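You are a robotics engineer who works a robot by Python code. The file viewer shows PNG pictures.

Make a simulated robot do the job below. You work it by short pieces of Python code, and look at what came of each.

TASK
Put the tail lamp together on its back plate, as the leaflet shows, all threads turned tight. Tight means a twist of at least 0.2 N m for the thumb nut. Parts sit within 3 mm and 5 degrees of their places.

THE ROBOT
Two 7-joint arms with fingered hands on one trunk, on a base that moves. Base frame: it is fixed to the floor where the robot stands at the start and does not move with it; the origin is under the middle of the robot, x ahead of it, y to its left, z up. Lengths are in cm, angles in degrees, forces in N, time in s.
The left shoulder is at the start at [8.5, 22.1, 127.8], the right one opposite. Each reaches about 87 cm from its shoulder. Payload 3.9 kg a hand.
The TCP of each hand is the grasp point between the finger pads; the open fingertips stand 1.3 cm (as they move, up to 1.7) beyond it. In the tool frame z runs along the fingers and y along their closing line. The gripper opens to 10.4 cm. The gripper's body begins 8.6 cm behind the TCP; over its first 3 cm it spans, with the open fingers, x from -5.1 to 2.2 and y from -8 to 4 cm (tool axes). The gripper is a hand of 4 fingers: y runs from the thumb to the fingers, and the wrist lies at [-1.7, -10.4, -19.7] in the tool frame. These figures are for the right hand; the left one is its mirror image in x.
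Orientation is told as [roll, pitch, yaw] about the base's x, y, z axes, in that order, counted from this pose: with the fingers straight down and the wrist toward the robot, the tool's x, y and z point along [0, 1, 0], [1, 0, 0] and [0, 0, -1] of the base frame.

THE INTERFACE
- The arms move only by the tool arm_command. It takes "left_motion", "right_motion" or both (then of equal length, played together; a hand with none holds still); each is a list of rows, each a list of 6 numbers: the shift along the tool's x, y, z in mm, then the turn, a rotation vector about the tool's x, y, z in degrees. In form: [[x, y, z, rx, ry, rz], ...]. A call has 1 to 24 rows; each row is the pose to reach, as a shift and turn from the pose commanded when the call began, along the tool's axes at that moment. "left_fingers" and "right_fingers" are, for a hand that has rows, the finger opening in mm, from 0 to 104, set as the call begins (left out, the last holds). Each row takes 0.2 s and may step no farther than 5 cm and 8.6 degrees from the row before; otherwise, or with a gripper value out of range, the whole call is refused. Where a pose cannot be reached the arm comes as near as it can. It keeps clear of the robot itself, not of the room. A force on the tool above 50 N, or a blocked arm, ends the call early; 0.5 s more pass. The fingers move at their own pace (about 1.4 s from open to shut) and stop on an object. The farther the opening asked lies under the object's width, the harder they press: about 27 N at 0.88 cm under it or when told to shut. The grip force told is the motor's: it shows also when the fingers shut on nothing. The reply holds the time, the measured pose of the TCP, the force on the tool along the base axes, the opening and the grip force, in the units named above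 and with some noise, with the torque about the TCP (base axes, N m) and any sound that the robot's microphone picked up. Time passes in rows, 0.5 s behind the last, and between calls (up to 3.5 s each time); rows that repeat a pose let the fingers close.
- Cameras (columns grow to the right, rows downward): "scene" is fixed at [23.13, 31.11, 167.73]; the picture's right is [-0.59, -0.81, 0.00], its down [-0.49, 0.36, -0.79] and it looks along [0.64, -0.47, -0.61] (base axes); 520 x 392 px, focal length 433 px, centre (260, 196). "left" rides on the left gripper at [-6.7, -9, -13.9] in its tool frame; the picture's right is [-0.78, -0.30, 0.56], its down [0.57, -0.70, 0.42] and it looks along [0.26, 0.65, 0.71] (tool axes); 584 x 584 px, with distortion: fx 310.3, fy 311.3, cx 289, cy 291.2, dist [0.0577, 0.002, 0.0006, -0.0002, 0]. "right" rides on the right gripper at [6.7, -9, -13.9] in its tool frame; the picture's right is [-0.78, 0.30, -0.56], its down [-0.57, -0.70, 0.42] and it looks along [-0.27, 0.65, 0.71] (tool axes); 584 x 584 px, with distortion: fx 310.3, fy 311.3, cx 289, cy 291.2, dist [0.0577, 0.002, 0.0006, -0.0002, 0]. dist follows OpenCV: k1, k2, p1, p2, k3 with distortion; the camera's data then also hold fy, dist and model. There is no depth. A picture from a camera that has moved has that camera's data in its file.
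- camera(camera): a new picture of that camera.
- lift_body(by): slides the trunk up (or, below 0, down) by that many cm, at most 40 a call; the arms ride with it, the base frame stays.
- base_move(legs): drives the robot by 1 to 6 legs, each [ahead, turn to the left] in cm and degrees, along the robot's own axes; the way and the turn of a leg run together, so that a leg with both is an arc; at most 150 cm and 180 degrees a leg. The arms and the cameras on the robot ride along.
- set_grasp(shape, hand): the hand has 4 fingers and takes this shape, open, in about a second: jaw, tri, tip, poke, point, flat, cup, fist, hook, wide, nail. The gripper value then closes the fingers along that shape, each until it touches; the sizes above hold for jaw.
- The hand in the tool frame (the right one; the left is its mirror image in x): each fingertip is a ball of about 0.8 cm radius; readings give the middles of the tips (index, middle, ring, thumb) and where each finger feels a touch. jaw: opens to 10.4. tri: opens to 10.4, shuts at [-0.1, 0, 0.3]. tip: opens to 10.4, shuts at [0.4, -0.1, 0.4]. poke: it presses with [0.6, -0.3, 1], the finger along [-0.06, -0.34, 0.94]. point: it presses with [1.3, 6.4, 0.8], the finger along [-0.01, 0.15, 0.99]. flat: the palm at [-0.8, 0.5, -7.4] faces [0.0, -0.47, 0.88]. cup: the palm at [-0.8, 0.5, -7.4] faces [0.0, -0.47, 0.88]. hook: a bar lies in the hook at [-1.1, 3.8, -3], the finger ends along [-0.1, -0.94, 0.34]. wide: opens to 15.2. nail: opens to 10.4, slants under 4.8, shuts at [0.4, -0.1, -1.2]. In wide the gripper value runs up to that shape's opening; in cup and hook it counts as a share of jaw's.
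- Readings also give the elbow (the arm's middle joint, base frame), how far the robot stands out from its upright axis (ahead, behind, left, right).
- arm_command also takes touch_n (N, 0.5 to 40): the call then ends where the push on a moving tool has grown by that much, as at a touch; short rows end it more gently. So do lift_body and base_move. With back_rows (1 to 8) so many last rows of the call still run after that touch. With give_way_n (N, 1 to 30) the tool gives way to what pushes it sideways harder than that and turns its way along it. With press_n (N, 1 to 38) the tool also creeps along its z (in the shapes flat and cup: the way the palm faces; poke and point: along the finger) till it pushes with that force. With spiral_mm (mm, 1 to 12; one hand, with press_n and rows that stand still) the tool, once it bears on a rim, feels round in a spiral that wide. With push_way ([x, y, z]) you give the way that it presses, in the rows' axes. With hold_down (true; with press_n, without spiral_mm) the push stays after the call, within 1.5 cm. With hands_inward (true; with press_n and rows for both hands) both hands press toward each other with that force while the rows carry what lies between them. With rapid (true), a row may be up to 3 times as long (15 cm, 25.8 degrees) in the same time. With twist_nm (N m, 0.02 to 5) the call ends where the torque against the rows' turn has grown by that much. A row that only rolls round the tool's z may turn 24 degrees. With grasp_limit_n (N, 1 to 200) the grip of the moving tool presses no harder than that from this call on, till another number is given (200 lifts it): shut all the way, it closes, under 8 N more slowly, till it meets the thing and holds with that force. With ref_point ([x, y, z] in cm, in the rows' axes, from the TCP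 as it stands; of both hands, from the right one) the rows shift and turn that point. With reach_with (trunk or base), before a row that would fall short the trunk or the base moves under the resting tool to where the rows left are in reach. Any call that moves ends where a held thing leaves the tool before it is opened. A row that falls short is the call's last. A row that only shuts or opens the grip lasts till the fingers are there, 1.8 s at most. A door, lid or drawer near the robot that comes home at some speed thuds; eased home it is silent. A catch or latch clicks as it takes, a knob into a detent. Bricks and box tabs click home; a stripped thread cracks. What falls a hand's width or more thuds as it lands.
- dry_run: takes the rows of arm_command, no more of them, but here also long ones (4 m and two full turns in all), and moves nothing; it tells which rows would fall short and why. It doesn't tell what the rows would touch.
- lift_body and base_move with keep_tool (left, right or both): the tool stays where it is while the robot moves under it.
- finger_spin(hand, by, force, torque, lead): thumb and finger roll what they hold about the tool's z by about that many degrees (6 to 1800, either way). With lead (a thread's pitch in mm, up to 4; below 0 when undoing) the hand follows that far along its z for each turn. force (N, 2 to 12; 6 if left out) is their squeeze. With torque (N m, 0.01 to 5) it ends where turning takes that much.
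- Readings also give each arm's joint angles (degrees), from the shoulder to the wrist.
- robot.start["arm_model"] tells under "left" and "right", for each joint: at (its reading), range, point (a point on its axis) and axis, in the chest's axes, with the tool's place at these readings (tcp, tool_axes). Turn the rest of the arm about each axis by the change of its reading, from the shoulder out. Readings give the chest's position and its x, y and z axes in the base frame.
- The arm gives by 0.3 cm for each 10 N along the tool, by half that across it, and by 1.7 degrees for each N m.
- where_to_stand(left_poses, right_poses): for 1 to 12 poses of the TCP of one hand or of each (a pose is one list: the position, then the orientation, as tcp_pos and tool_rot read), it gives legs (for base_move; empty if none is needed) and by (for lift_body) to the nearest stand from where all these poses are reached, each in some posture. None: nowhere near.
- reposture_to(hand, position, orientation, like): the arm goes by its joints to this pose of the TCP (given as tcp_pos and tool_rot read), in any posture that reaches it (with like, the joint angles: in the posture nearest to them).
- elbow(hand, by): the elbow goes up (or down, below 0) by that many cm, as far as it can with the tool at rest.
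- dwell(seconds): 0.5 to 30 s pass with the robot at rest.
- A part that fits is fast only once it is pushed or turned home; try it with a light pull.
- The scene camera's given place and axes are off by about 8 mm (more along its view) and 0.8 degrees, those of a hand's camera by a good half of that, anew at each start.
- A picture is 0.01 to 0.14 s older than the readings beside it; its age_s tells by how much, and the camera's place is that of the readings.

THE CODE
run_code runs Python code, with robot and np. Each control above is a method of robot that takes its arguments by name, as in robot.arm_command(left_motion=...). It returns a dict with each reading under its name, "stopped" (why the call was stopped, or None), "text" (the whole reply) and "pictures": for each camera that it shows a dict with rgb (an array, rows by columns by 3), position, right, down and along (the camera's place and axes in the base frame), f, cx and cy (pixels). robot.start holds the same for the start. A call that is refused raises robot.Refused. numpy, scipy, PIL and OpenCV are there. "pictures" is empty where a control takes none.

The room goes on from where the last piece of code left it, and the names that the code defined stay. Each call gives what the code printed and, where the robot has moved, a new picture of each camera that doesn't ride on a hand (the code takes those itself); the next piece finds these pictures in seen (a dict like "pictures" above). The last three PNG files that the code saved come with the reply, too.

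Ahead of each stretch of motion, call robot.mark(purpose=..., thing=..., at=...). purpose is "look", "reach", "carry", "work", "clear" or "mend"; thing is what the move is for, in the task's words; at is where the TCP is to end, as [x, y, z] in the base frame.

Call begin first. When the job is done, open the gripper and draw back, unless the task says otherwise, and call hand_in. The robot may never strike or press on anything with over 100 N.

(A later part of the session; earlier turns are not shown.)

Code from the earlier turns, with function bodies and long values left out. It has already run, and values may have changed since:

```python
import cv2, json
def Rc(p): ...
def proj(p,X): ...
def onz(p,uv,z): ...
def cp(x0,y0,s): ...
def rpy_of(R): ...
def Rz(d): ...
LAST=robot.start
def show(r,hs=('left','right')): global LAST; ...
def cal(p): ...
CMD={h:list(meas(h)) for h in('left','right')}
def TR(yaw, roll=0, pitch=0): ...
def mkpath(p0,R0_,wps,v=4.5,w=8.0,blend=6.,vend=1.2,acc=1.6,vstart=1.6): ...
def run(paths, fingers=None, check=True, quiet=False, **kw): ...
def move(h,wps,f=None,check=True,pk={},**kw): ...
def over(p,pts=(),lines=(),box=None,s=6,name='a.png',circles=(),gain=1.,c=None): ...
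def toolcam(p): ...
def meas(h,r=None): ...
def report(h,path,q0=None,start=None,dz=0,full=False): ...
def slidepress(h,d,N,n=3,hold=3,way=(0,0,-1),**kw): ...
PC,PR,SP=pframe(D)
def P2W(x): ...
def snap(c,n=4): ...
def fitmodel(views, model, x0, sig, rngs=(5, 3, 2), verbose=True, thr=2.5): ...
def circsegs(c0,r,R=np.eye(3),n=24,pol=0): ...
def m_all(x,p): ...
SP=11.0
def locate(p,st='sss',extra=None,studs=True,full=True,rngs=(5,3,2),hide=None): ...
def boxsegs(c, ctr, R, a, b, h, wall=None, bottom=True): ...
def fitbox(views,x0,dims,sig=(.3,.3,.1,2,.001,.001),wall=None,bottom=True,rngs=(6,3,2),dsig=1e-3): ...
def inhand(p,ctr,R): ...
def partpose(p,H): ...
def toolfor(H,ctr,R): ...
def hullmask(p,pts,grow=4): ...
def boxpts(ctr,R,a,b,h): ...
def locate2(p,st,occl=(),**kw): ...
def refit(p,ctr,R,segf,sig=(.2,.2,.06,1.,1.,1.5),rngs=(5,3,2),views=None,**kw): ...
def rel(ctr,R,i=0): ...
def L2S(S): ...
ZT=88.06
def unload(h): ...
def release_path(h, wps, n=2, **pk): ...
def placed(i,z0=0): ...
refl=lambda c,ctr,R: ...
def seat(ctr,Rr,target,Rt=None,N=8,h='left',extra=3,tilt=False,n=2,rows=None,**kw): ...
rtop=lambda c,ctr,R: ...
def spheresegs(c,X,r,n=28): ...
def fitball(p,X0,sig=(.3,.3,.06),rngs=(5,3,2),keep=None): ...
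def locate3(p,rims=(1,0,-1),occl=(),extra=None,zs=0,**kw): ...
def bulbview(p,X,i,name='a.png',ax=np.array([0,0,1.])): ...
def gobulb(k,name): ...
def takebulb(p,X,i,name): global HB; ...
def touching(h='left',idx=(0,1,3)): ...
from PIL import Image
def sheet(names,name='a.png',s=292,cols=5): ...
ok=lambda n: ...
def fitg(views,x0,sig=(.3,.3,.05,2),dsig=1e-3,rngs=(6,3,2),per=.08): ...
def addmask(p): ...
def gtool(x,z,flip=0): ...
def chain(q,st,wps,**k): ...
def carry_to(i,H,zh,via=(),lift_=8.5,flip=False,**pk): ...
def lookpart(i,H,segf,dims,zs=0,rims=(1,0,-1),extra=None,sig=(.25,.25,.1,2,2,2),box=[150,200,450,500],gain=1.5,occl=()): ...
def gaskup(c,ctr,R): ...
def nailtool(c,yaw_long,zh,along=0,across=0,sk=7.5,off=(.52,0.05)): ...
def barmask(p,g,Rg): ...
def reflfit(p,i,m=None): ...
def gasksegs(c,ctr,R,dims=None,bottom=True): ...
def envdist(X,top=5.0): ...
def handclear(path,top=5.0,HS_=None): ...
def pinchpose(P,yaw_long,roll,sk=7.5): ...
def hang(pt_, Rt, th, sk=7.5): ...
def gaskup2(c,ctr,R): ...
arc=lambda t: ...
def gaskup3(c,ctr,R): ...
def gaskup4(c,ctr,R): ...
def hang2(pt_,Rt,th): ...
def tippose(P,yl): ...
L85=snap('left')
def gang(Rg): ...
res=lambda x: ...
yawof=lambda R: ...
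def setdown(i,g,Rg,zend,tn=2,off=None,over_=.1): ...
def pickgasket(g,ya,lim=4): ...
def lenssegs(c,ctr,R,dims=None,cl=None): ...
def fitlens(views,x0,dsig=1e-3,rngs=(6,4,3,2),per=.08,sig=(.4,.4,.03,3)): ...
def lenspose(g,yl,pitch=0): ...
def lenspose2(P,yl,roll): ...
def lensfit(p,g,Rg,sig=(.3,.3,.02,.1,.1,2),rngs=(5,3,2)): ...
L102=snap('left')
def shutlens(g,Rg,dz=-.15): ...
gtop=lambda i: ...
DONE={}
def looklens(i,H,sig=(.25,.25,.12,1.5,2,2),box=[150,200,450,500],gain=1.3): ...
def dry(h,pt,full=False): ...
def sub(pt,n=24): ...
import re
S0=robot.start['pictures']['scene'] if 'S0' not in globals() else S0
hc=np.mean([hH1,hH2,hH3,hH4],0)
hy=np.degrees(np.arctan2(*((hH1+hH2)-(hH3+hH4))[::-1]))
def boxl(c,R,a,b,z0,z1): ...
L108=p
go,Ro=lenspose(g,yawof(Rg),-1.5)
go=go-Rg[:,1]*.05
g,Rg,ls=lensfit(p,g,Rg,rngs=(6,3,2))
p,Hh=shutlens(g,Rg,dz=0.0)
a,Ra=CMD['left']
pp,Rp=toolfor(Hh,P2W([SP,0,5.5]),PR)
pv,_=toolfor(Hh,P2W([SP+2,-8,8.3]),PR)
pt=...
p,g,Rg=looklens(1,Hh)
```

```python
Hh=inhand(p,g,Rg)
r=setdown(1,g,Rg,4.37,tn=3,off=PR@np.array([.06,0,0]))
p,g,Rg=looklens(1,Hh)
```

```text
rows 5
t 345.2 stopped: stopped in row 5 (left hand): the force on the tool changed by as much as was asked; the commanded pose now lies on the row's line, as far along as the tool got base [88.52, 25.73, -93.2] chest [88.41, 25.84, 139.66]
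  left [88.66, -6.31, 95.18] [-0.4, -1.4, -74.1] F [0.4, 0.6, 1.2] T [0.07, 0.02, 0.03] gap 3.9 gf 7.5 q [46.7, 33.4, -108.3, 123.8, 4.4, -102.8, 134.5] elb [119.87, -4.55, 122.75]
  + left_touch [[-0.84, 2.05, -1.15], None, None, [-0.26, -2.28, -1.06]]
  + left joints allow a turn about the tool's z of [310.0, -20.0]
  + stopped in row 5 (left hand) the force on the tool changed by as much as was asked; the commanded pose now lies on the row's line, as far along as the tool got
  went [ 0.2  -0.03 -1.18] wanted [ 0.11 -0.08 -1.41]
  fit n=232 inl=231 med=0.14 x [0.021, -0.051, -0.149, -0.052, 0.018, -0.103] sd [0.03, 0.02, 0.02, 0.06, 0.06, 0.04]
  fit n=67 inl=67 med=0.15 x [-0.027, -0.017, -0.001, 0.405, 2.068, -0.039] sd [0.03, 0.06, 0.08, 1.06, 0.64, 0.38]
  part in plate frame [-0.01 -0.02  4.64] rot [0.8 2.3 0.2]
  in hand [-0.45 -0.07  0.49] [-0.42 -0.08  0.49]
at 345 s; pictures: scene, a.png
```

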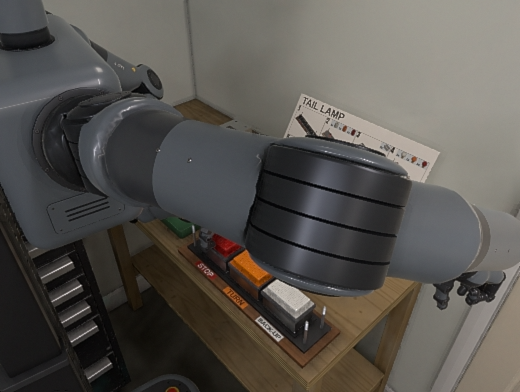

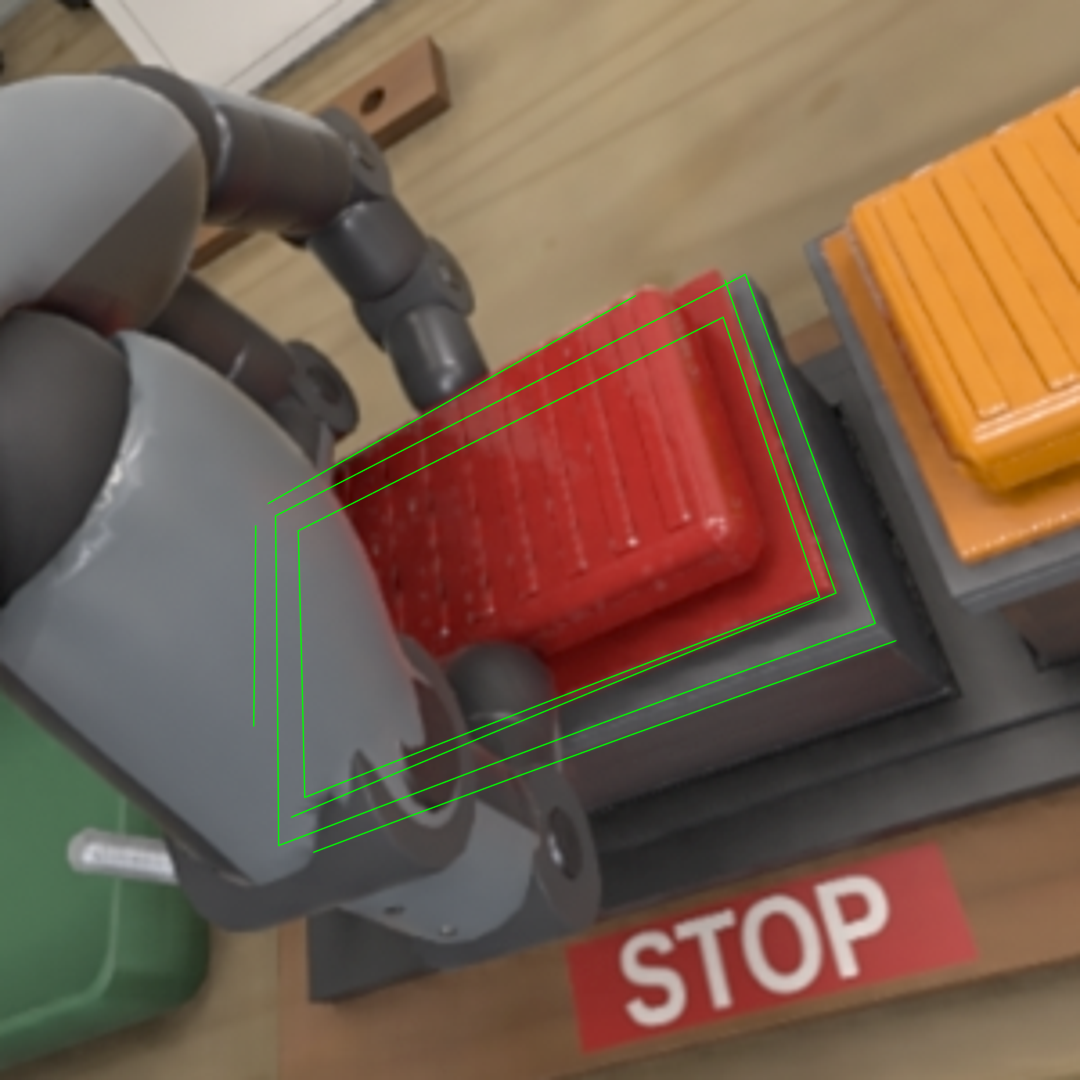

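```python
robot.mark(purpose='work',thing='red lens',at=[88.8,-6.3,94.8])
r=slidepress('left',PR@np.array([.17,0,0]),3,n=2,hold=2)
p,g,Rg=looklens(1,Hh)
```

```text
t 346.3 stopped: None base [88.52, 25.73, -93.2] chest [88.4, 25.84, 139.67]
  left [88.77, -6.25, 94.84] [-0.4, -1.6, -74.1] F [-0.4, -0.3, 0.4] T [0.0, -0.01, 0.0] gap 3.91 gf 7.7 q [46.5, 33.5, -108.5, 123.5, 4.1, -102.5, 134.5] elb [119.99, -4.57, 122.57]
  + left_mean force [-0.08, -0.46, -0.27]
  + left_touch [[-0.94, 2.08, -1.27], None, None, [-0.14, -2.24, -1.17]]
  + right_mean force [-0.05, -0.33, 0.01]
  + left joints allow a turn about the tool's z of [320.0, -20.0]
  moved [ 0.06 -0.02 -0.21] now [88.79 -6.28 94.92]
  fit n=216 inl=154 med=0.26 x [-0.098, -0.144, -0.198, -0.209, 0.105, -0.17] sd [0.03, 0.02, 0.03, 0.06, 0.07, 0.05]
  fit n=67 inl=66 med=0.20 x [0.083, -0.068, -0.093, 1.42, -0.89, 0.77] sd [0.03, 0.07, 0.08, 1.08, 0.61, 0.34]
  part in plate frame [ 0.18 -0.12  4.45] rot [ 1.6 -0.8  1. ]
  in hand [-0.35  0.01  0.58] [-0.42 -0.08  0.49]
at 346 s; pictures: scene, a.png
```

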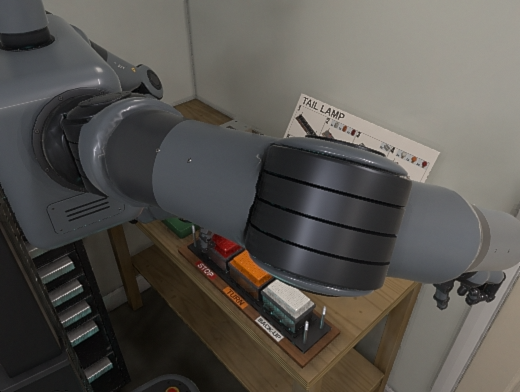

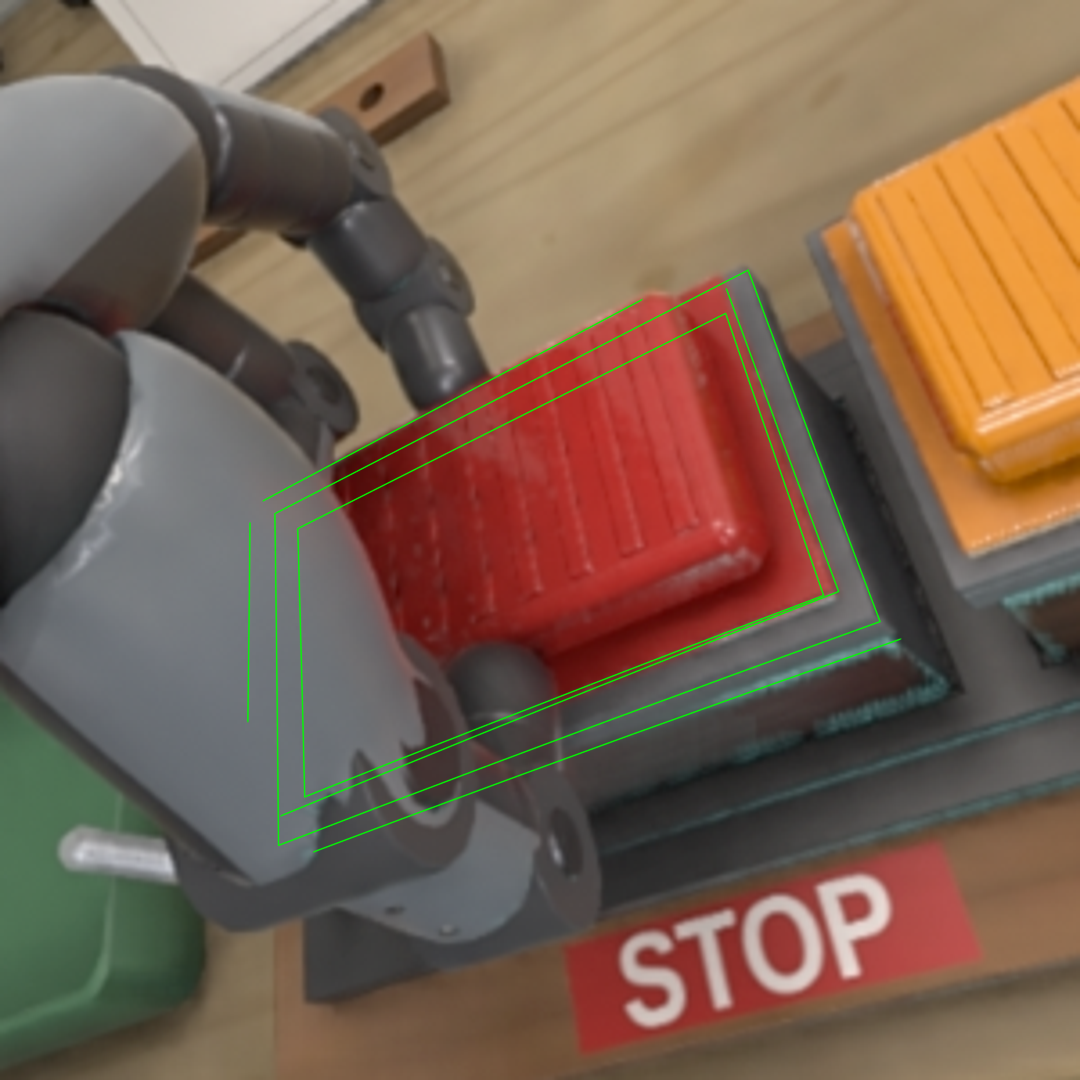

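```python
names=sorted([n for n in globals() if re.fullmatch(r'[LR]\d+',n) and isinstance(globals()[n],dict)],key=lambda s:(s[0],int(s[1:])))
X=np.array([[80,-37,92.],[68,-39,92.],[80,-40,100.],[68,-42,100.]]); out=[]
for n in names:
    P=globals()[n]
    try: c=cal(P)
    except Exception: continue
    d=X-c['position']
    if (d@np.array(c['along'])>0).all():
        u=proj(c,X)
        if (u>0).all() and (u<584).all():
            m=P.get('mask'); hid=0 if m is None else np.mean([m[int(v),int(w)] for w,v in u])
            out.append((round(float(np.linalg.norm(d.mean(0)))),n,u.mean(0).round(0).tolist(),hid))
print(sorted(out)[:15])
over(S0,box=[255,85,445,250],s=5.5,name='a.png')
```

```text
[(27, 'L89', [263.0, 116.0], np.float64(0.0)), (28, 'L77', [169.0, 143.0], np.float64(0.0)), (28, 'L85', [237.0, 128.0], np.float64(0.0)), (29, 'L78', [230.0, 172.0], np.float64(0.25)), (29, 'L90', [205.0, 135.0], np.float64(0.25)), (31, 'L57', [137.0, 341.0], np.float64(0.75)), (31, 'L83', [104.0, 189.0], np.float64(0.25)), (31, 'L86', [175.0, 196.0], np.float64(1.0)), (31, 'L87', [153.0, 188.0], np.float64(0.25)), (32, 'L75', [239.0, 207.0], np.float64(0.25)), (34, 'L79', [147.0, 243.0], np.float64(0.5)), (34, 'L80', [114.0, 232.0], np.float64(0.5)), (34, 'L82', [270.0, 197.0], np.float64(0.25)), (36, 'R13', [460.0, 426.0], 0), (38, 'L36', [117.0, 193.0], np.float64(0.25))]
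at 346 s; pictures: a.png
```

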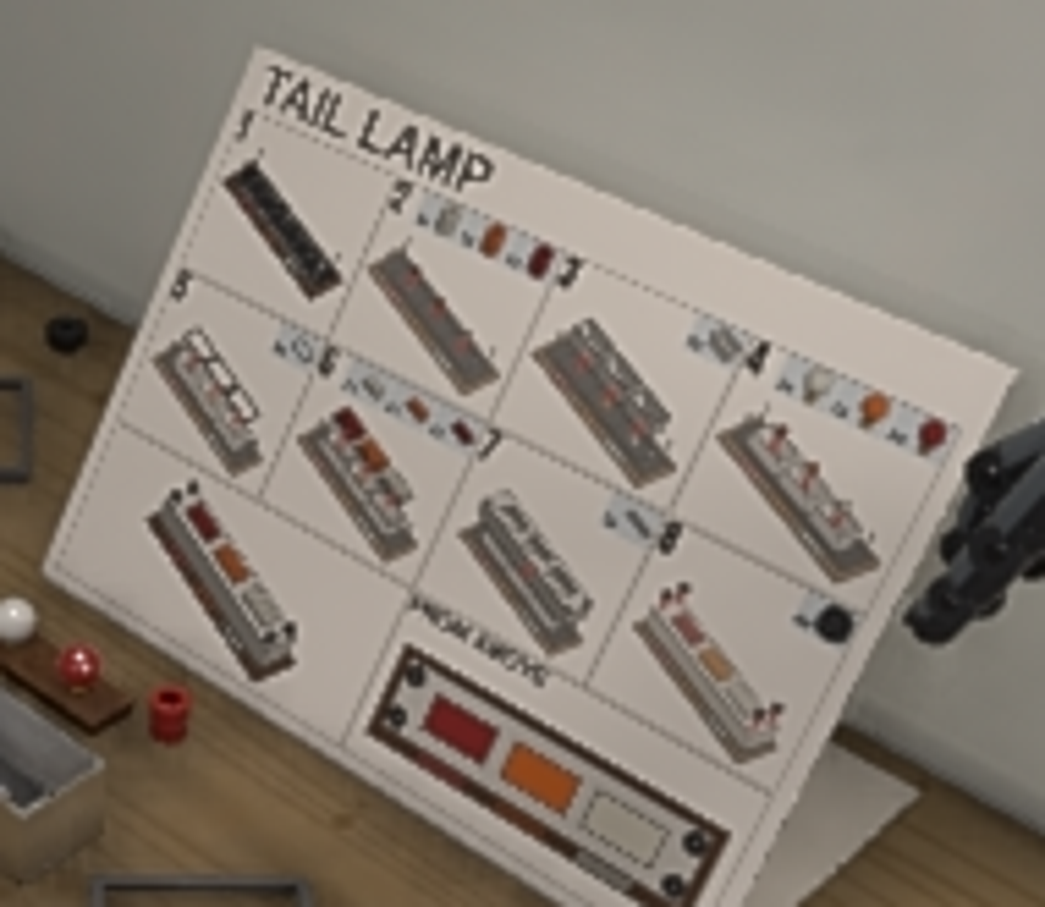

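```python
over(L85,box=[60,0,420,260],s=3,name='a.png')
over(L108,box=[180,50,380,310],s=4.2,name='b.png',gain=1.2)
over(L102,box=[0,0,584,584],s=1.8,name='c.png',gain=1.2)
```

```text
at 346 s; pictures: a.png, b.png, c.png
```

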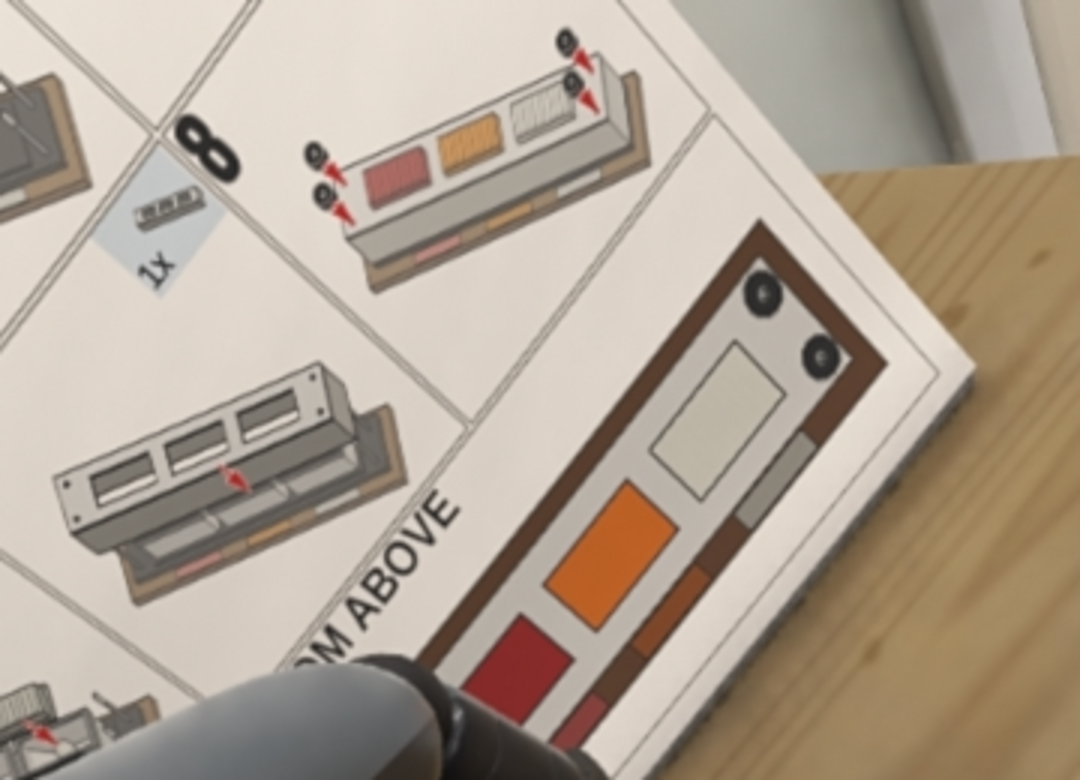

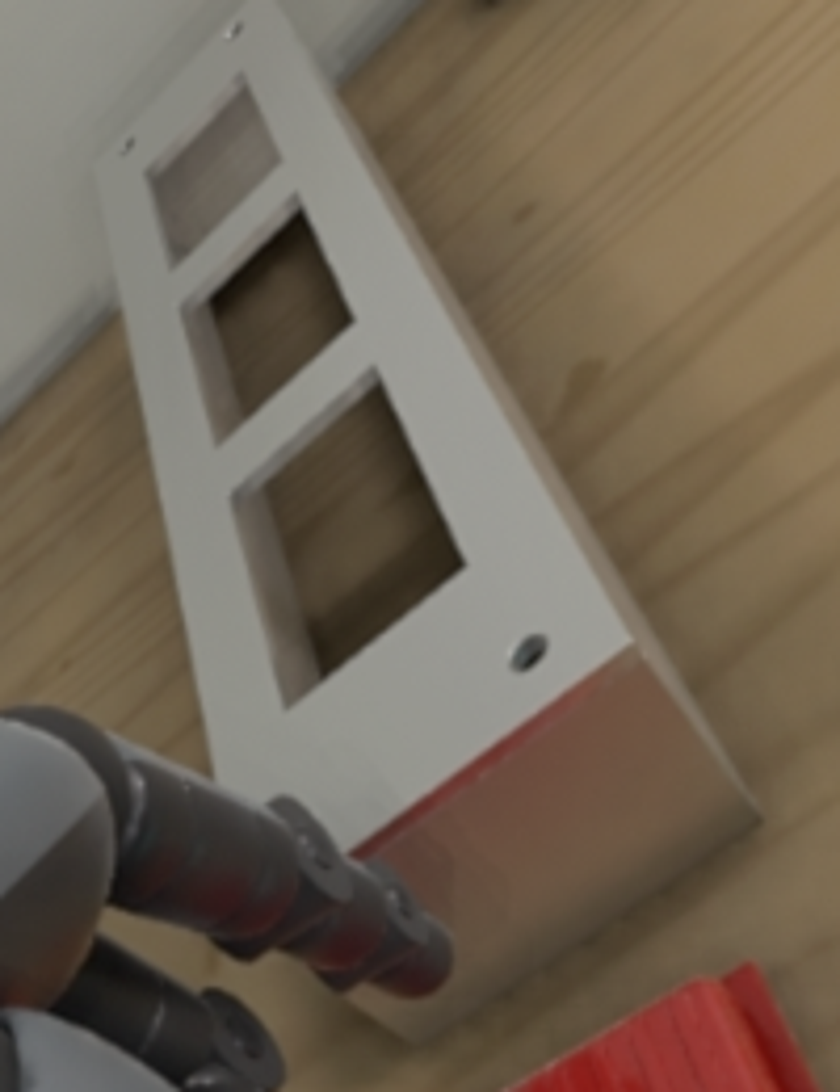

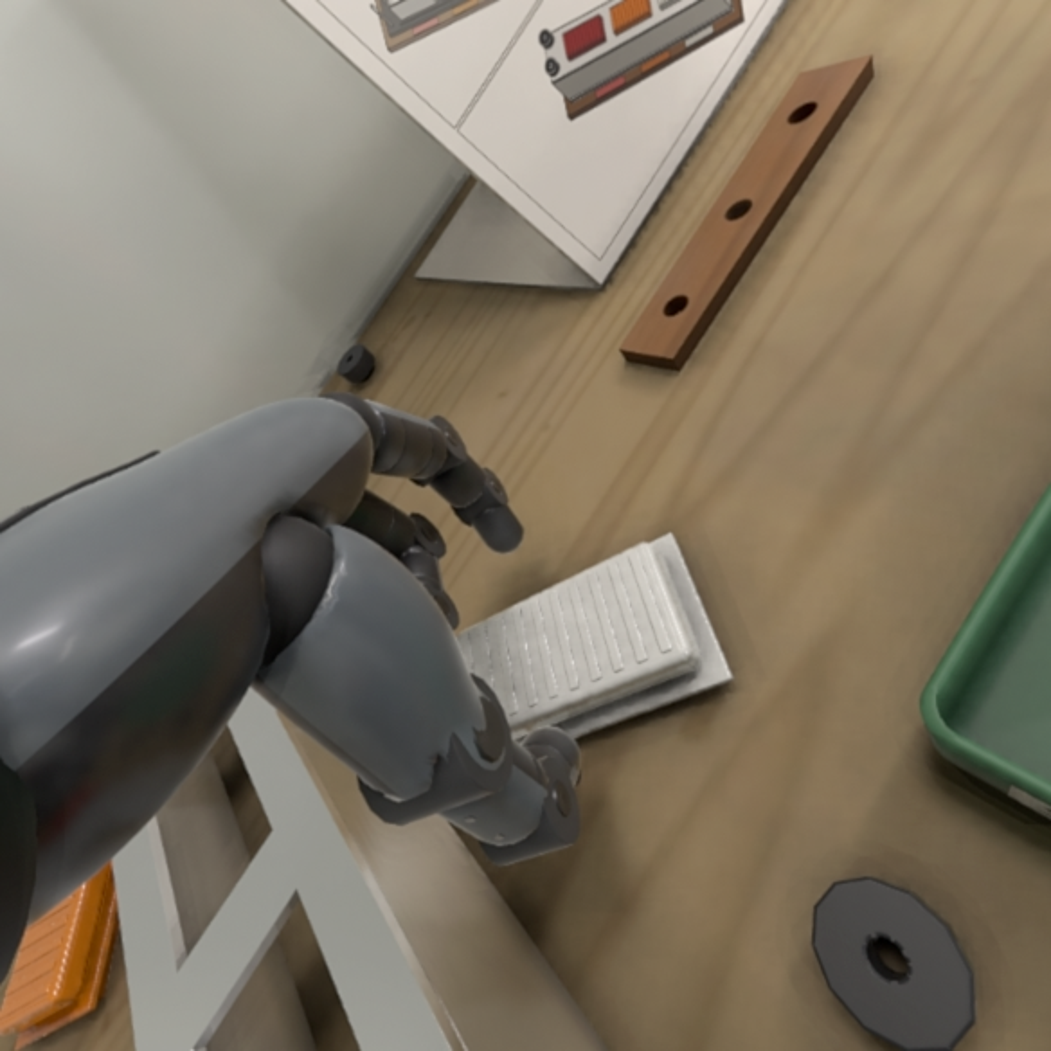

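```python
c_=cal(L108); f=cp(180,50,4.2); ZH=93.44; HC=np.r_[hc,ZT]; HR=Rz(hy)
for nm,uv in dict(w1=(287,712),w2=(466,567),w3=(376,365),w4=(229,494),w5=(218,449),w6=(356,321),w7=(298,190),w8=(178,307),w9=(171,272),w10=(283,161),w11=(242,70),w12=(146,174),cor=(634,641),h=(529,653),ha=(509,668),hb=(549,638),hc=(517,638),hd=(540,668),h3=(127,147),h4=(233,31)).items():
    print(nm,(HR.T@(onz(c_,f(*uv),ZH)-HC)).round(2),end='; ')
print(HR.T@(onz(c_,f(763,820),ZT)-HC))
```

```text
w1 [15.37 -2.2   5.38]; w2 [15.31  2.29  5.38]; w3 [6.65 2.3  5.38]; w4 [ 6.58 -2.24  5.38]; w5 [ 4.34 -2.22  5.38]; w6 [4.24 2.3  5.38]; w7 [-4.42  2.32  5.38]; w8 [-4.43 -2.31  5.38]; w9 [-6.87 -2.25  5.38]; w10 [-6.85  2.26  5.38]; w11 [-15.45   2.24   5.38]; w12 [-15.16  -2.23   5.38]; cor [19.98  4.28  5.38]; h [18.57  2.67  5.38]; ha [18.56  2.24  5.38]; hb [18.57  3.08  5.38]; hc [18.02  2.59  5.38]; hd [19.08  2.73  5.38]; h3 [-18.85  -2.7    5.38]; h4 [-19.13   2.51   5.38]; [19.91  4.24  0.  ]
at 346 s; pictures: none, as the robot has not moved
```

```python
HD=[19.95,4.2,5.38,4.36,2.26,.43]
def housegs(c,ctr,R,dims=None,cl=None,holes=True,bottom=True):
    A,B,H,wa,wb,hr=HD if dims is None else dims
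    W=lambda x,y,z: ctr+R@np.array([x,y,z]); cl=R.T@(c['position']-ctr) if cl is None else cl; S=[]
    cs=[(1,1),(-1,1),(-1,-1),(1,-1)]; nrm=[(0,1),(-1,0),(0,-1),(1,0)]
    def add(a,b,n):
        for k in range(n): S.append((a+(b-a)*k/n,a+(b-a)*(k+1)/n))
    for i in range(4):
        j=(i+1)%4; n=np.array(nrm[i]); dist=cl[:2]@n-(abs(n[0])*HD[0]+abs(n[1])*HD[1]); m=8 if n[1] else 1
        add(W(cs[i][0]*A,cs[i][1]*B,H),W(cs[j][0]*A,cs[j][1]*B,H),m)
        if dist>1 and bottom: add(W(cs[i][0]*A,cs[i][1]*B,0),W(cs[j][0]*A,cs[j][1]*B,0),m)
        for k in(-1,0,1): add(W(SP*k+cs[i][0]*wa,cs[i][1]*wb,H),W(SP*k+cs[j][0]*wa,cs[j][1]*wb,H),1)
    if holes:
        for sx,sy in cs: S+=[s[:2] for s in circsegs(W(sx*18.6,sy*2.6,H),hr,R,n=10)]
    return S
def mdl(x,p):
    c=cal(p); R=Rz(hy+x[2]); return c,housegs(c,HC+[x[0],x[1],0],R,dims=x[3:],cl=HR.T@(c['position']-HC))
x,sd=fitmodel([L108,L102],mdl,np.r_[0,0,0,HD],[.3,.3,.5,.1,.1,.15,.1,.1,.1],rngs=(4,3,2))
for P,nm,bx in((L108,'a.png',[180,50,380,310]),(L102,'b.png',[40,370,360,584])):
    over(P,lines=L2S(mdl(x,P)[1]),box=bx,s=4,name=nm,gain=1.2)
xH=x
```

```text
fit n=507 inl=455 med=0.23 x [0.073, -0.212, 0.126, 19.997, 4.258, 5.174, 4.188, 2.304, 0.332] sd [0.01, 0.02, 0.04, 0.02, 0.01, 0.01, 0.01, 0.01, 0.03]
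at 346 s; pictures: a.png, b.png
```

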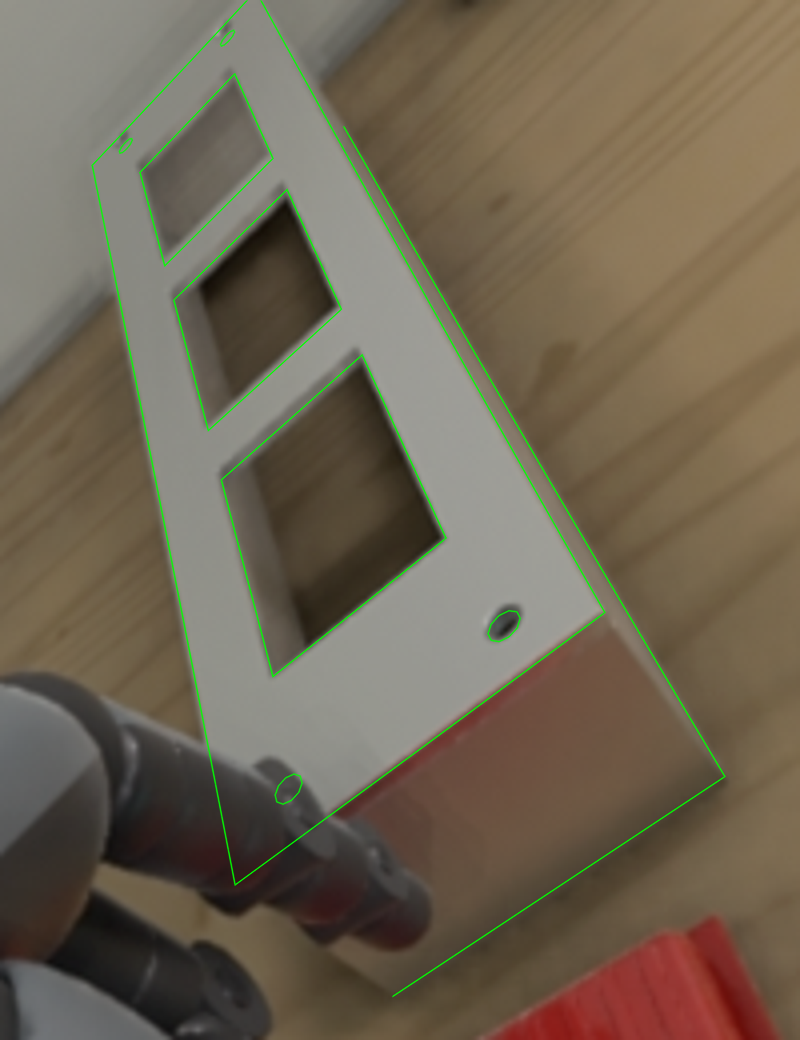

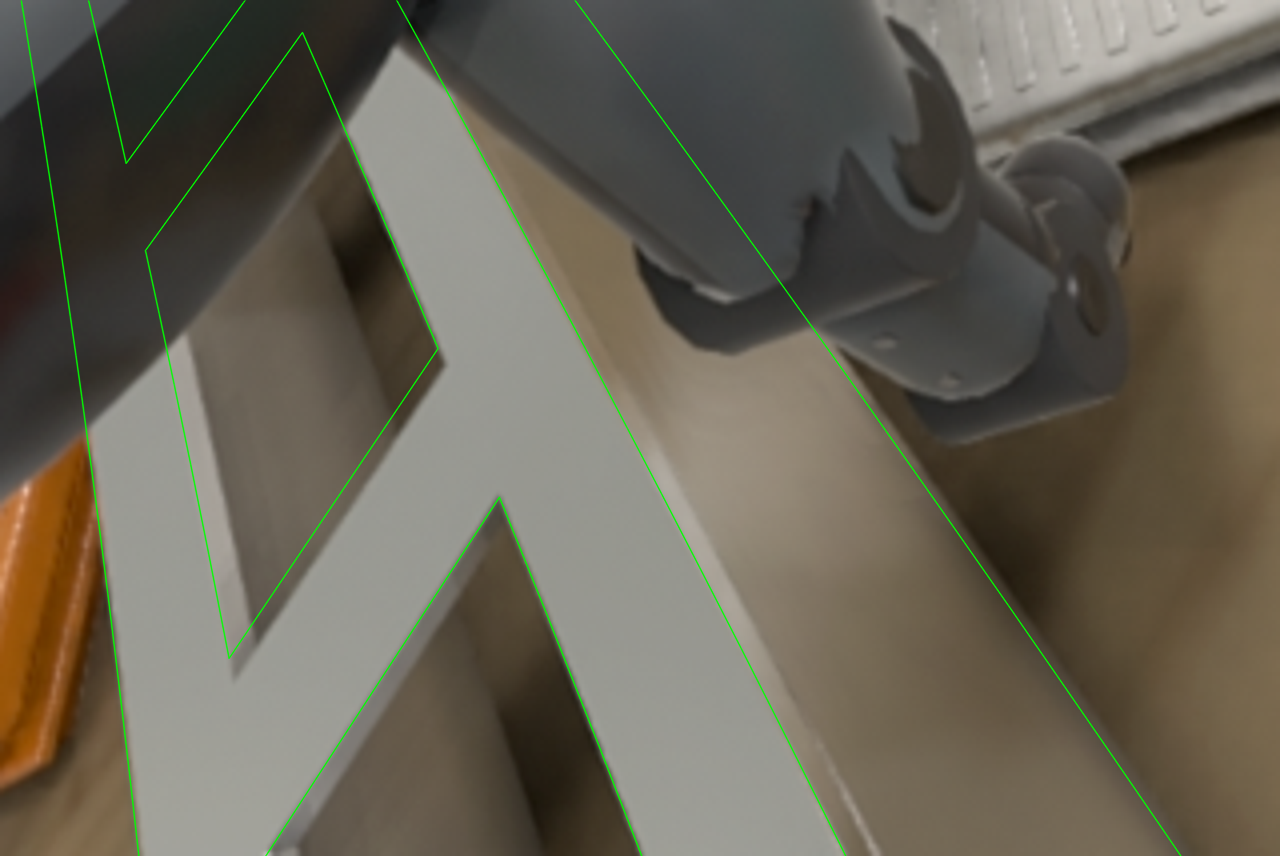

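```python
Rh=TR(hy-90); gh=HC+[0,0,5.38-1.3+.2]-Rh[:,0]*.2; print(gh)
pt=release_path('left',[(3.6,),((104,-17,99.5),TR(-62)),((124,-24,98.5),TR(-12)),(gh+[0,0,4.5],Rh)],n=2,v=4.8,w=8)
print(len(pt)); q=report('left',pt); dry('left',pt); handclear(pt[4:],6.4)
q=report('left',mkpath(gh+[0,0,4.5],Rh,[(gh,Rh)]),q0=q,start=(gh+[0,0,4.5],Rh))
Hn=(Rh.T@(HC-gh),Rh.T@HR); pe,Re=toolfor(Hn,P2W([0,0,.15]),PR); print(pe,rpy_of(Re))
Wc=[(gh+[0,0,4],Rh),((128,-21.5,99),TR(-22)),((118,-19.5,101),TR(-60)),((105,-18.5,102),TR(-80)),((88,-15,102.3),Re),(pe+[0,0,8],Re),(pe+[0,0,2.6],Re)]
pt2=mkpath(gh,Rh,Wc,v=4.2,w=6.5,vstart=.8,vend=.6,acc=1.0); print(len(pt2)); q2=report('left',pt2,q0=q,start=(gh,Rh),full=True)
```

```text
[133.13 -25.35  92.34]
18
left rows 18 link-axis dist {'chest': 34.4, 'studs': 19.9, 'bench': 21.4, 'leaf': 24.7} min elbow z 122.5 ikerr 0.0 margins [112  56  38  10 112   9  24] end q [ 46  76 -83  99  51 -82 147] elb [135.   2. 136.]
every row is in reach
  hand clearance {'table': 10.6, 'refl': 4.1, 'board': 10.5, 'stud': 3.9, 'leaf': 14.4, 'wall': 16.8}
left rows 3 link-axis dist {'chest': 41.5, 'studs': 34.9, 'bench': 18.5, 'leaf': 23.4} min elbow z 133.2 ikerr 0.0 margins [110  72  61  46 112  33  23] end q [ 44  70 -85  92  49 -78 148] elb [134.   1. 133.]
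[77.05 -7.5  94.54] [  0.     0.   -83.53]
27
left rows 27 link-axis dist {'chest': 37.8, 'studs': 22.2, 'bench': 19.3, 'leaf': 23.7} min elbow z 121.4 ikerr 0.0 margins [109  39  46   7 113   8  23] end q [  50   16 -100  111   12 -101  123] elb [111.  -6. 121.]
[133. -25.  93.] [ 45.  71. -85.  94.  50. -79. 149.] 0.0 elb [134.   1. 134.] wr [123. -25. 113.]
[133. -25.  95.] [ 45.  74. -84.  97.  51. -81. 148.] 0.0 elb [134.   1. 135.] wr [123. -25. 115.]
[132. -25.  97.] [ 46.  77. -84. 102.  49. -81. 147.] 0.0 elb [135.   2. 136.] wr [122. -24. 116.]
[131. -24.  97.] [ 45.  80. -85. 107.  46. -80. 145.] 0.0 elb [136.   3. 137.] wr [121. -22. 117.]
[130. -23.  98.] [ 45.  82. -86. 112.  42. -79. 144.] 0.0 elb [136.   4. 138.] wr [120. -20. 117.]
[129. -22.  98.] [ 44.  85. -87. 117.  37. -77. 141.] 0.0 elb [137.   5. 138.] wr [120. -18. 118.]
[128. -22.  99.] [ 44.  87. -88. 120.  33. -75. 139.] 0.0 elb [137.   6. 139.] wr [119. -16. 119.]
[126. -21.  99.] [ 44.  88. -89. 123.  29. -74. 136.] 0.0 elb [137.   6. 139.] wr [118. -15. 119.]
[125. -21. 100.] [ 43.  89. -90. 126.  25. -72. 134.] 0.0 elb [137.   6. 140.] wr [117. -13. 119.]
[123. -20. 100.] [ 43.  89. -90. 128.  21. -70. 131.] 0.0 elb [137.   7. 140.] wr [116. -12. 120.]
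[121. -20. 100.] [ 43.  90. -91. 130.  18. -68. 128.] 0.0 elb [138.   7. 140.] wr [115. -11. 120.]
[119. -20. 101.] [ 43.  90. -92. 132.  14. -67. 124.] 0.0 elb [138.   7. 140.] wr [115. -10. 120.]
[117. -19. 101.] [ 43.  89. -92. 133.  12. -66. 121.] 0.0 elb [137.   7. 140.] wr [113. -10. 121.]
[113. -19. 101.] [ 44.  86. -93. 135.  10. -67. 118.] 0.0 elb [137.   6. 139.] wr [111.  -9. 121.]
[109. -19. 102.] [ 46.  81. -93. 136.   9. -69. 115.] 0.0 elb [136.   4. 137.] wr [108.  -8. 121.]
[105. -18. 102.] [ 47.  76. -94. 136.   9. -73. 112.] 0.0 elb [135.   2. 136.] wr [104.  -8. 122.]
[101. -18. 102.] [ 49.  69. -94. 136.   9. -77. 112.] 0.0 elb [133.  -0. 134.] wr [101.  -7. 122.]
[ 97. -17. 102.] [ 50.  61. -94. 134.  10. -83. 113.] 0.0 elb [130.  -3. 131.] wr [ 97.  -6. 122.]
[ 93. -16. 102.] [ 51.  52. -94. 132.  12. -89. 114.] 0.0 elb [127.  -5. 129.] wr [ 93.  -5. 122.]
[ 89. -15. 102.] [ 52.  44. -94. 129.  13. -94. 115.] 0.0 elb [124.  -6. 127.] wr [ 89.  -4. 122.]
[ 85. -13. 102.] [ 53.  36. -94. 127.  14. -99. 117.] 0.0 elb [120.  -7. 126.] wr [ 86.  -2. 122.]
[ 82. -11. 102.] [  53.   28.  -95.  124.   14. -103.  118.] 0.0 elb [116.  -7. 124.] wr [ 82.  -0. 122.]
[ 79.  -9. 102.] [  53.   21.  -95.  121.   15. -106.  120.] 0.0 elb [113.  -7. 123.] wr [ 79.   2. 122.]
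[ 77.  -8. 101.] [  52.   17.  -97.  117.   14. -106.  121.] 0.0 elb [111.  -7. 122.] wr [ 78.   3. 121.]
[77. -8. 99.] [  51.   17.  -99.  114.   13. -104.  122.] 0.0 elb [111.  -6. 122.] wr [ 78.   3. 119.]
[77. -8. 98.] [  51.   16. -100.  112.   13. -102.  123.] 0.0 elb [111.  -6. 122.] wr [ 78.   3. 117.]
[77. -8. 97.] [  50.   16. -101.  111.   12. -102.  123.] 0.0 elb [111.  -6. 121.] wr [ 78.   3. 117.]
at 346 s; pictures: scene
```

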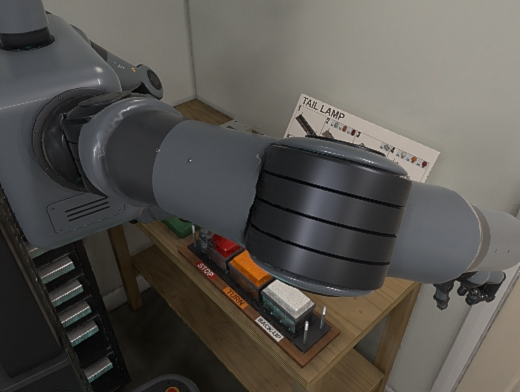

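```python
DONE[1]=True
p0,R_=CMD['left']; p0=p0-[0,0,.05]
pt=[(p0,R_)]*2+mkpath(p0,R_,[(p0+[0,0,4],R_),((104,-17,99.5),TR(-62)),((124,-24,98.5),TR(-12)),(gh+[0,0,4.0],Rh)],v=4.8,w=8)
robot.mark(purpose='reach',thing='housing',at=[float(x) for x in gh+[0,0,4.0]])
r=run({'left':pt},{'left':50})
r=robot.set_grasp(shape='jaw',hand='left'); show(r,['left']); print(r['left_fingertips'])
p=snap('left',6); L109=p
HC1=HC+[xH[0],xH[1],0]
over(p,lines=L2S(housegs(cal(p),HC,HR)),box=[0,0,584,584],s=2,gain=1.2)
s=snap('scene',8); over(s,box=[175,215,345,350],s=6,name='b.png',gain=1.3)
```

```text
t 351.1 stopped: None base [88.52, 25.73, -93.2] chest [88.59, 25.78, 139.42]
  left [133.35, -25.45, 96.29] [-0.1, 0.2, 6.2] F [0.2, 0.7, -0.6] T [0.03, -0.02, 0.01] gap 5.04 gf 0.1 q [45.5, 75.8, -82.7, 99.1, 51.5, -81.8, 147.4] elb [135.06, 2.02, 135.37]
  + left joints allow a turn about the tool's z of [360.0, -50.0]
  err [ 0.2   0.06 -0.2 ] [-0.15  0.38 -0.07]
t 352.0 stopped: None base [88.52, 25.73, -93.2] chest [88.58, 25.78, 139.42]
  left [133.21, -25.41, 96.3] [-0.2, 0.1, 6.1] F [0.2, 0.3, 0.5] T [0.01, -0.03, 0.0] gap 9.38 gf 0.1 q [45.4, 75.8, -82.8, 99.2, 51.3, -81.9, 147.5] elb [135.06, 2.02, 135.37]
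[[-1.25, 5.76, 0.27], [1.13, 5.55, 0.39], [3.44, 5.4, 0.25], [-0.05, -5.83, 0.21]]
at 352 s; pictures: scene, a.png, b.png
```

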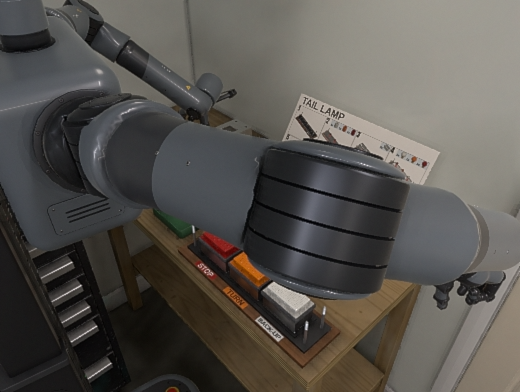

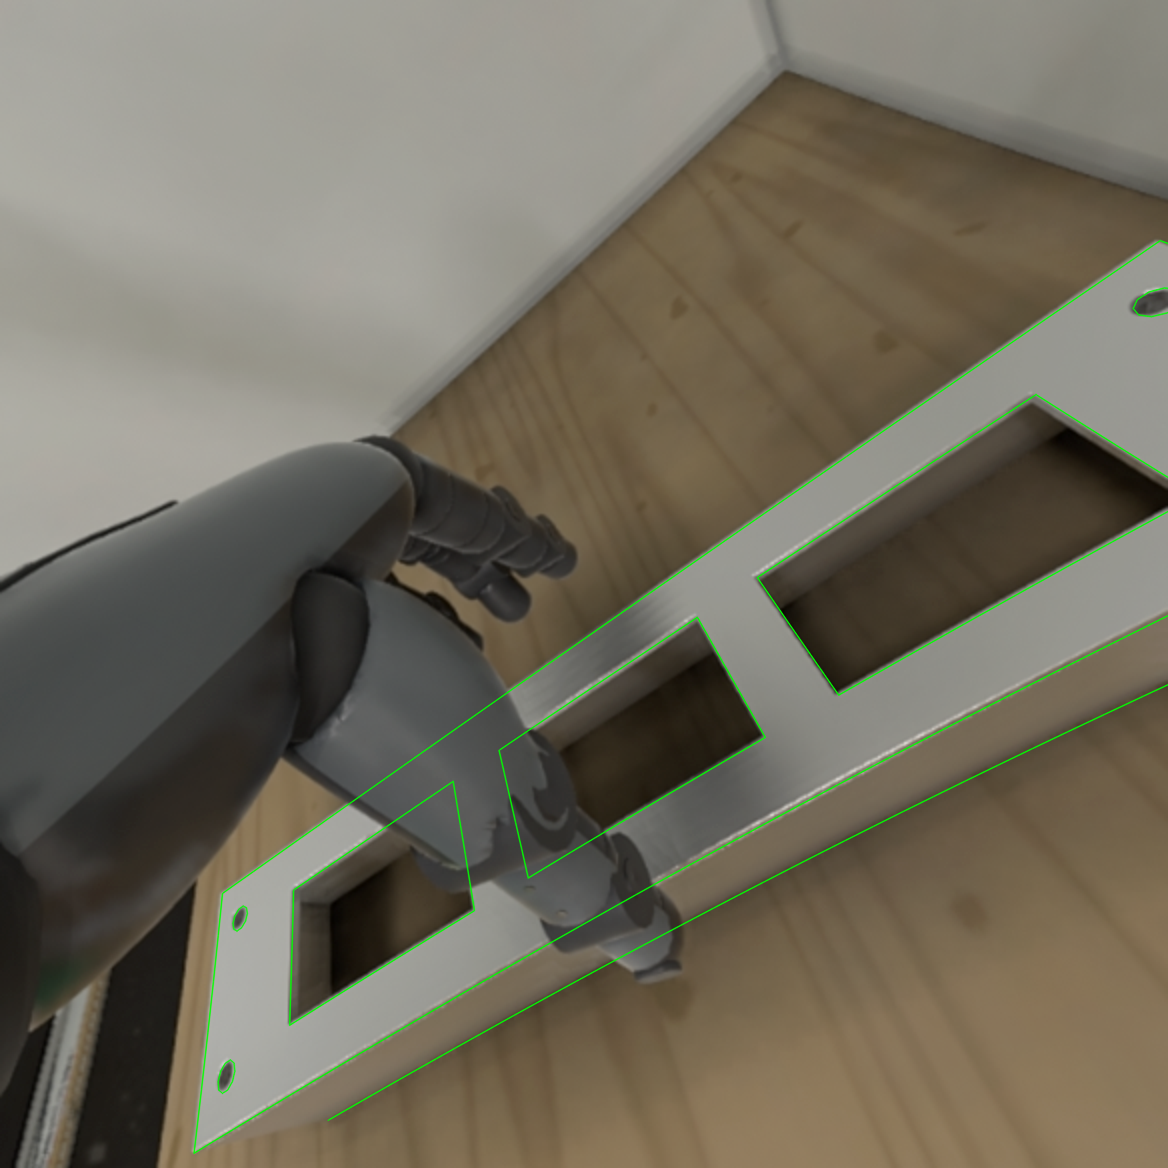

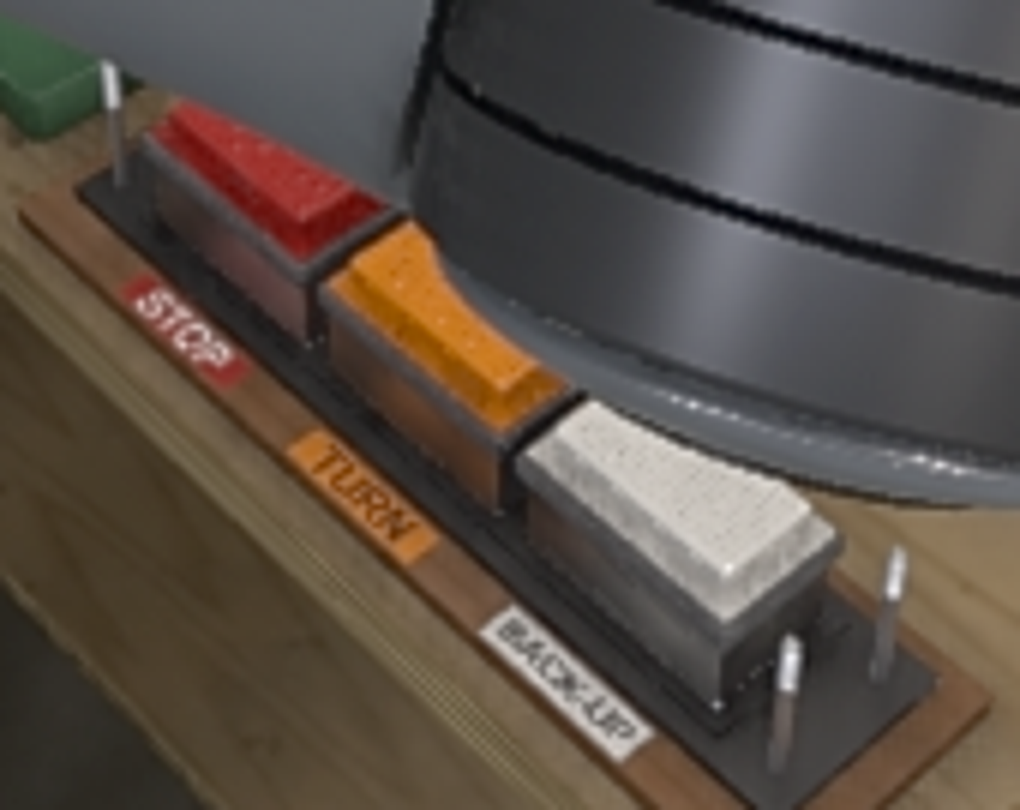

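```python
def housegs(c,ctr,R,dims=None,cl=None,holes=True,bottom=True,walls=False):
    A,B,H,wa,wb,hr=HD if dims is None else dims
    W=lambda x,y,z: ctr+R@np.array([x,y,z]); cl=R.T@(c['position']-ctr) if cl is None else cl; S=[]
    cs=[(1,1),(-1,1),(-1,-1),(1,-1)]; nrm=[(0,1),(-1,0),(0,-1),(1,0)]
    def add(a,b,n,pol):
        for k in range(n): S.append((a+(b-a)*k/n,a+(b-a)*(k+1)/n,pol))
    for i in range(4):
        j=(i+1)%4; n=np.array(nrm[i]); dist=cl[:2]@n-(abs(n[0])*HD[0]+abs(n[1])*HD[1]); m=8 if n[1] else 1
        if dist<0 or walls: add(W(cs[i][0]*A,cs[i][1]*B,H),W(cs[j][0]*A,cs[j][1]*B,H),m,-1)
        if dist>1 and bottom: add(W(cs[i][0]*A,cs[i][1]*B,0),W(cs[j][0]*A,cs[j][1]*B,0),m,0)
        for k in(-1,0,1):
            dw=(cl[:2]-[SP*k,0])@n-(abs(n[0])*HD[3]+abs(n[1])*HD[4])
            if dw>0: add(W(SP*k+cs[i][0]*wa,cs[i][1]*wb,H),W(SP*k+cs[j][0]*wa,cs[j][1]*wb,H),1,1)
    if holes:
        for sx,sy in cs:
            t=np.linspace(0,2*np.pi,11)
            for a_,b_ in zip(t[:-1],t[1:]):
                m_=np.array([np.cos((a_+b_)/2),np.sin((a_+b_)/2)]); d_=cl[:2]-[sx*18.6,sy*2.6]
                if m_@d_/np.linalg.norm(d_)>-.35: S.append((W(sx*18.6+hr*1.03*np.cos(a_),sy*2.6+hr*1.03*np.sin(a_),H),W(sx*18.6+hr*1.03*np.cos(b_),sy*2.6+hr*1.03*np.sin(b_),H),1))
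    return S
# thumb mask for the open jaw
def thumbmask(p):
    m=p['mask'].astype(np.uint8); c=cal(p); pt_,Rt=toolcam(p); u=proj(c,(pt_+Rt@np.array(p['tips'][3]))[None])[0]
    t=np.linspace(0,6.28,16); cs=np.c_[np.cos(t),np.sin(t)]
    cv2.fillConvexPoly(m,cv2.convexHull(np.int32(np.vstack([u+30*cs,np.array([[150,285],[200,285],[140,378],[200,440]]),(u+[200,350])/2+48*cs]))),1); p['mask']=m>0
thumbmask(L109)
def mdl(x,p):
    c=cal(p); R=Rz(hy+x[2]); return c,housegs(c,HC+[x[0],x[1],0],R,dims=x[3:],cl=HR.T@(c['position']-HC))
x,sd=fitmodel([L108,L102,L109],mdl,np.r_[0,0,0,HD],[.3,.3,.5,.1,.1,.15,.1,.1,.1],rngs=(4,3,2))
x,sd=fitmodel([L109],mdl,np.r_[0,0,0,HD],[.3,.3,.5,.1,.1,.15,.1,.1,.1],rngs=(4,3,2))
im,_=over(L109,lines=L2S(mdl(x,L109)[1]),box=[0,100,584,584],s=2.3,gain=1.2,name=None)
mk=cv2.resize(L109['mask'][100:].astype(np.uint8),im.shape[1::-1],interpolation=cv2.INTER_NEAREST)>0; im[mk]=(im[mk]*.8+[40,0,0]).astype(np.uint8); Image.fromarray(im).save('a.png')
over(L109,box=[90,430,190,584],s=6,name='b.png')
```

```text
fit n=706 inl=644 med=0.15 x [-0.011, 0.175, 0.092, 19.661, 4.133, 5.518, 4.524, 2.281, 0.4] sd [0.01, 0.01, 0.02, 0.02, 0.01, 0.01, 0.01, 0.01, 0.02]
  fit n=460 inl=457 med=0.06 x [0.06, 0.076, 0.076, 19.986, 4.191, 5.375, 4.389, 2.28, 0.382] sd [0.01, 0.02, 0.02, 0.04, 0.01, 0.03, 0.02, 0.01, 0.02]
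at 352 s; pictures: a.png, b.png
```

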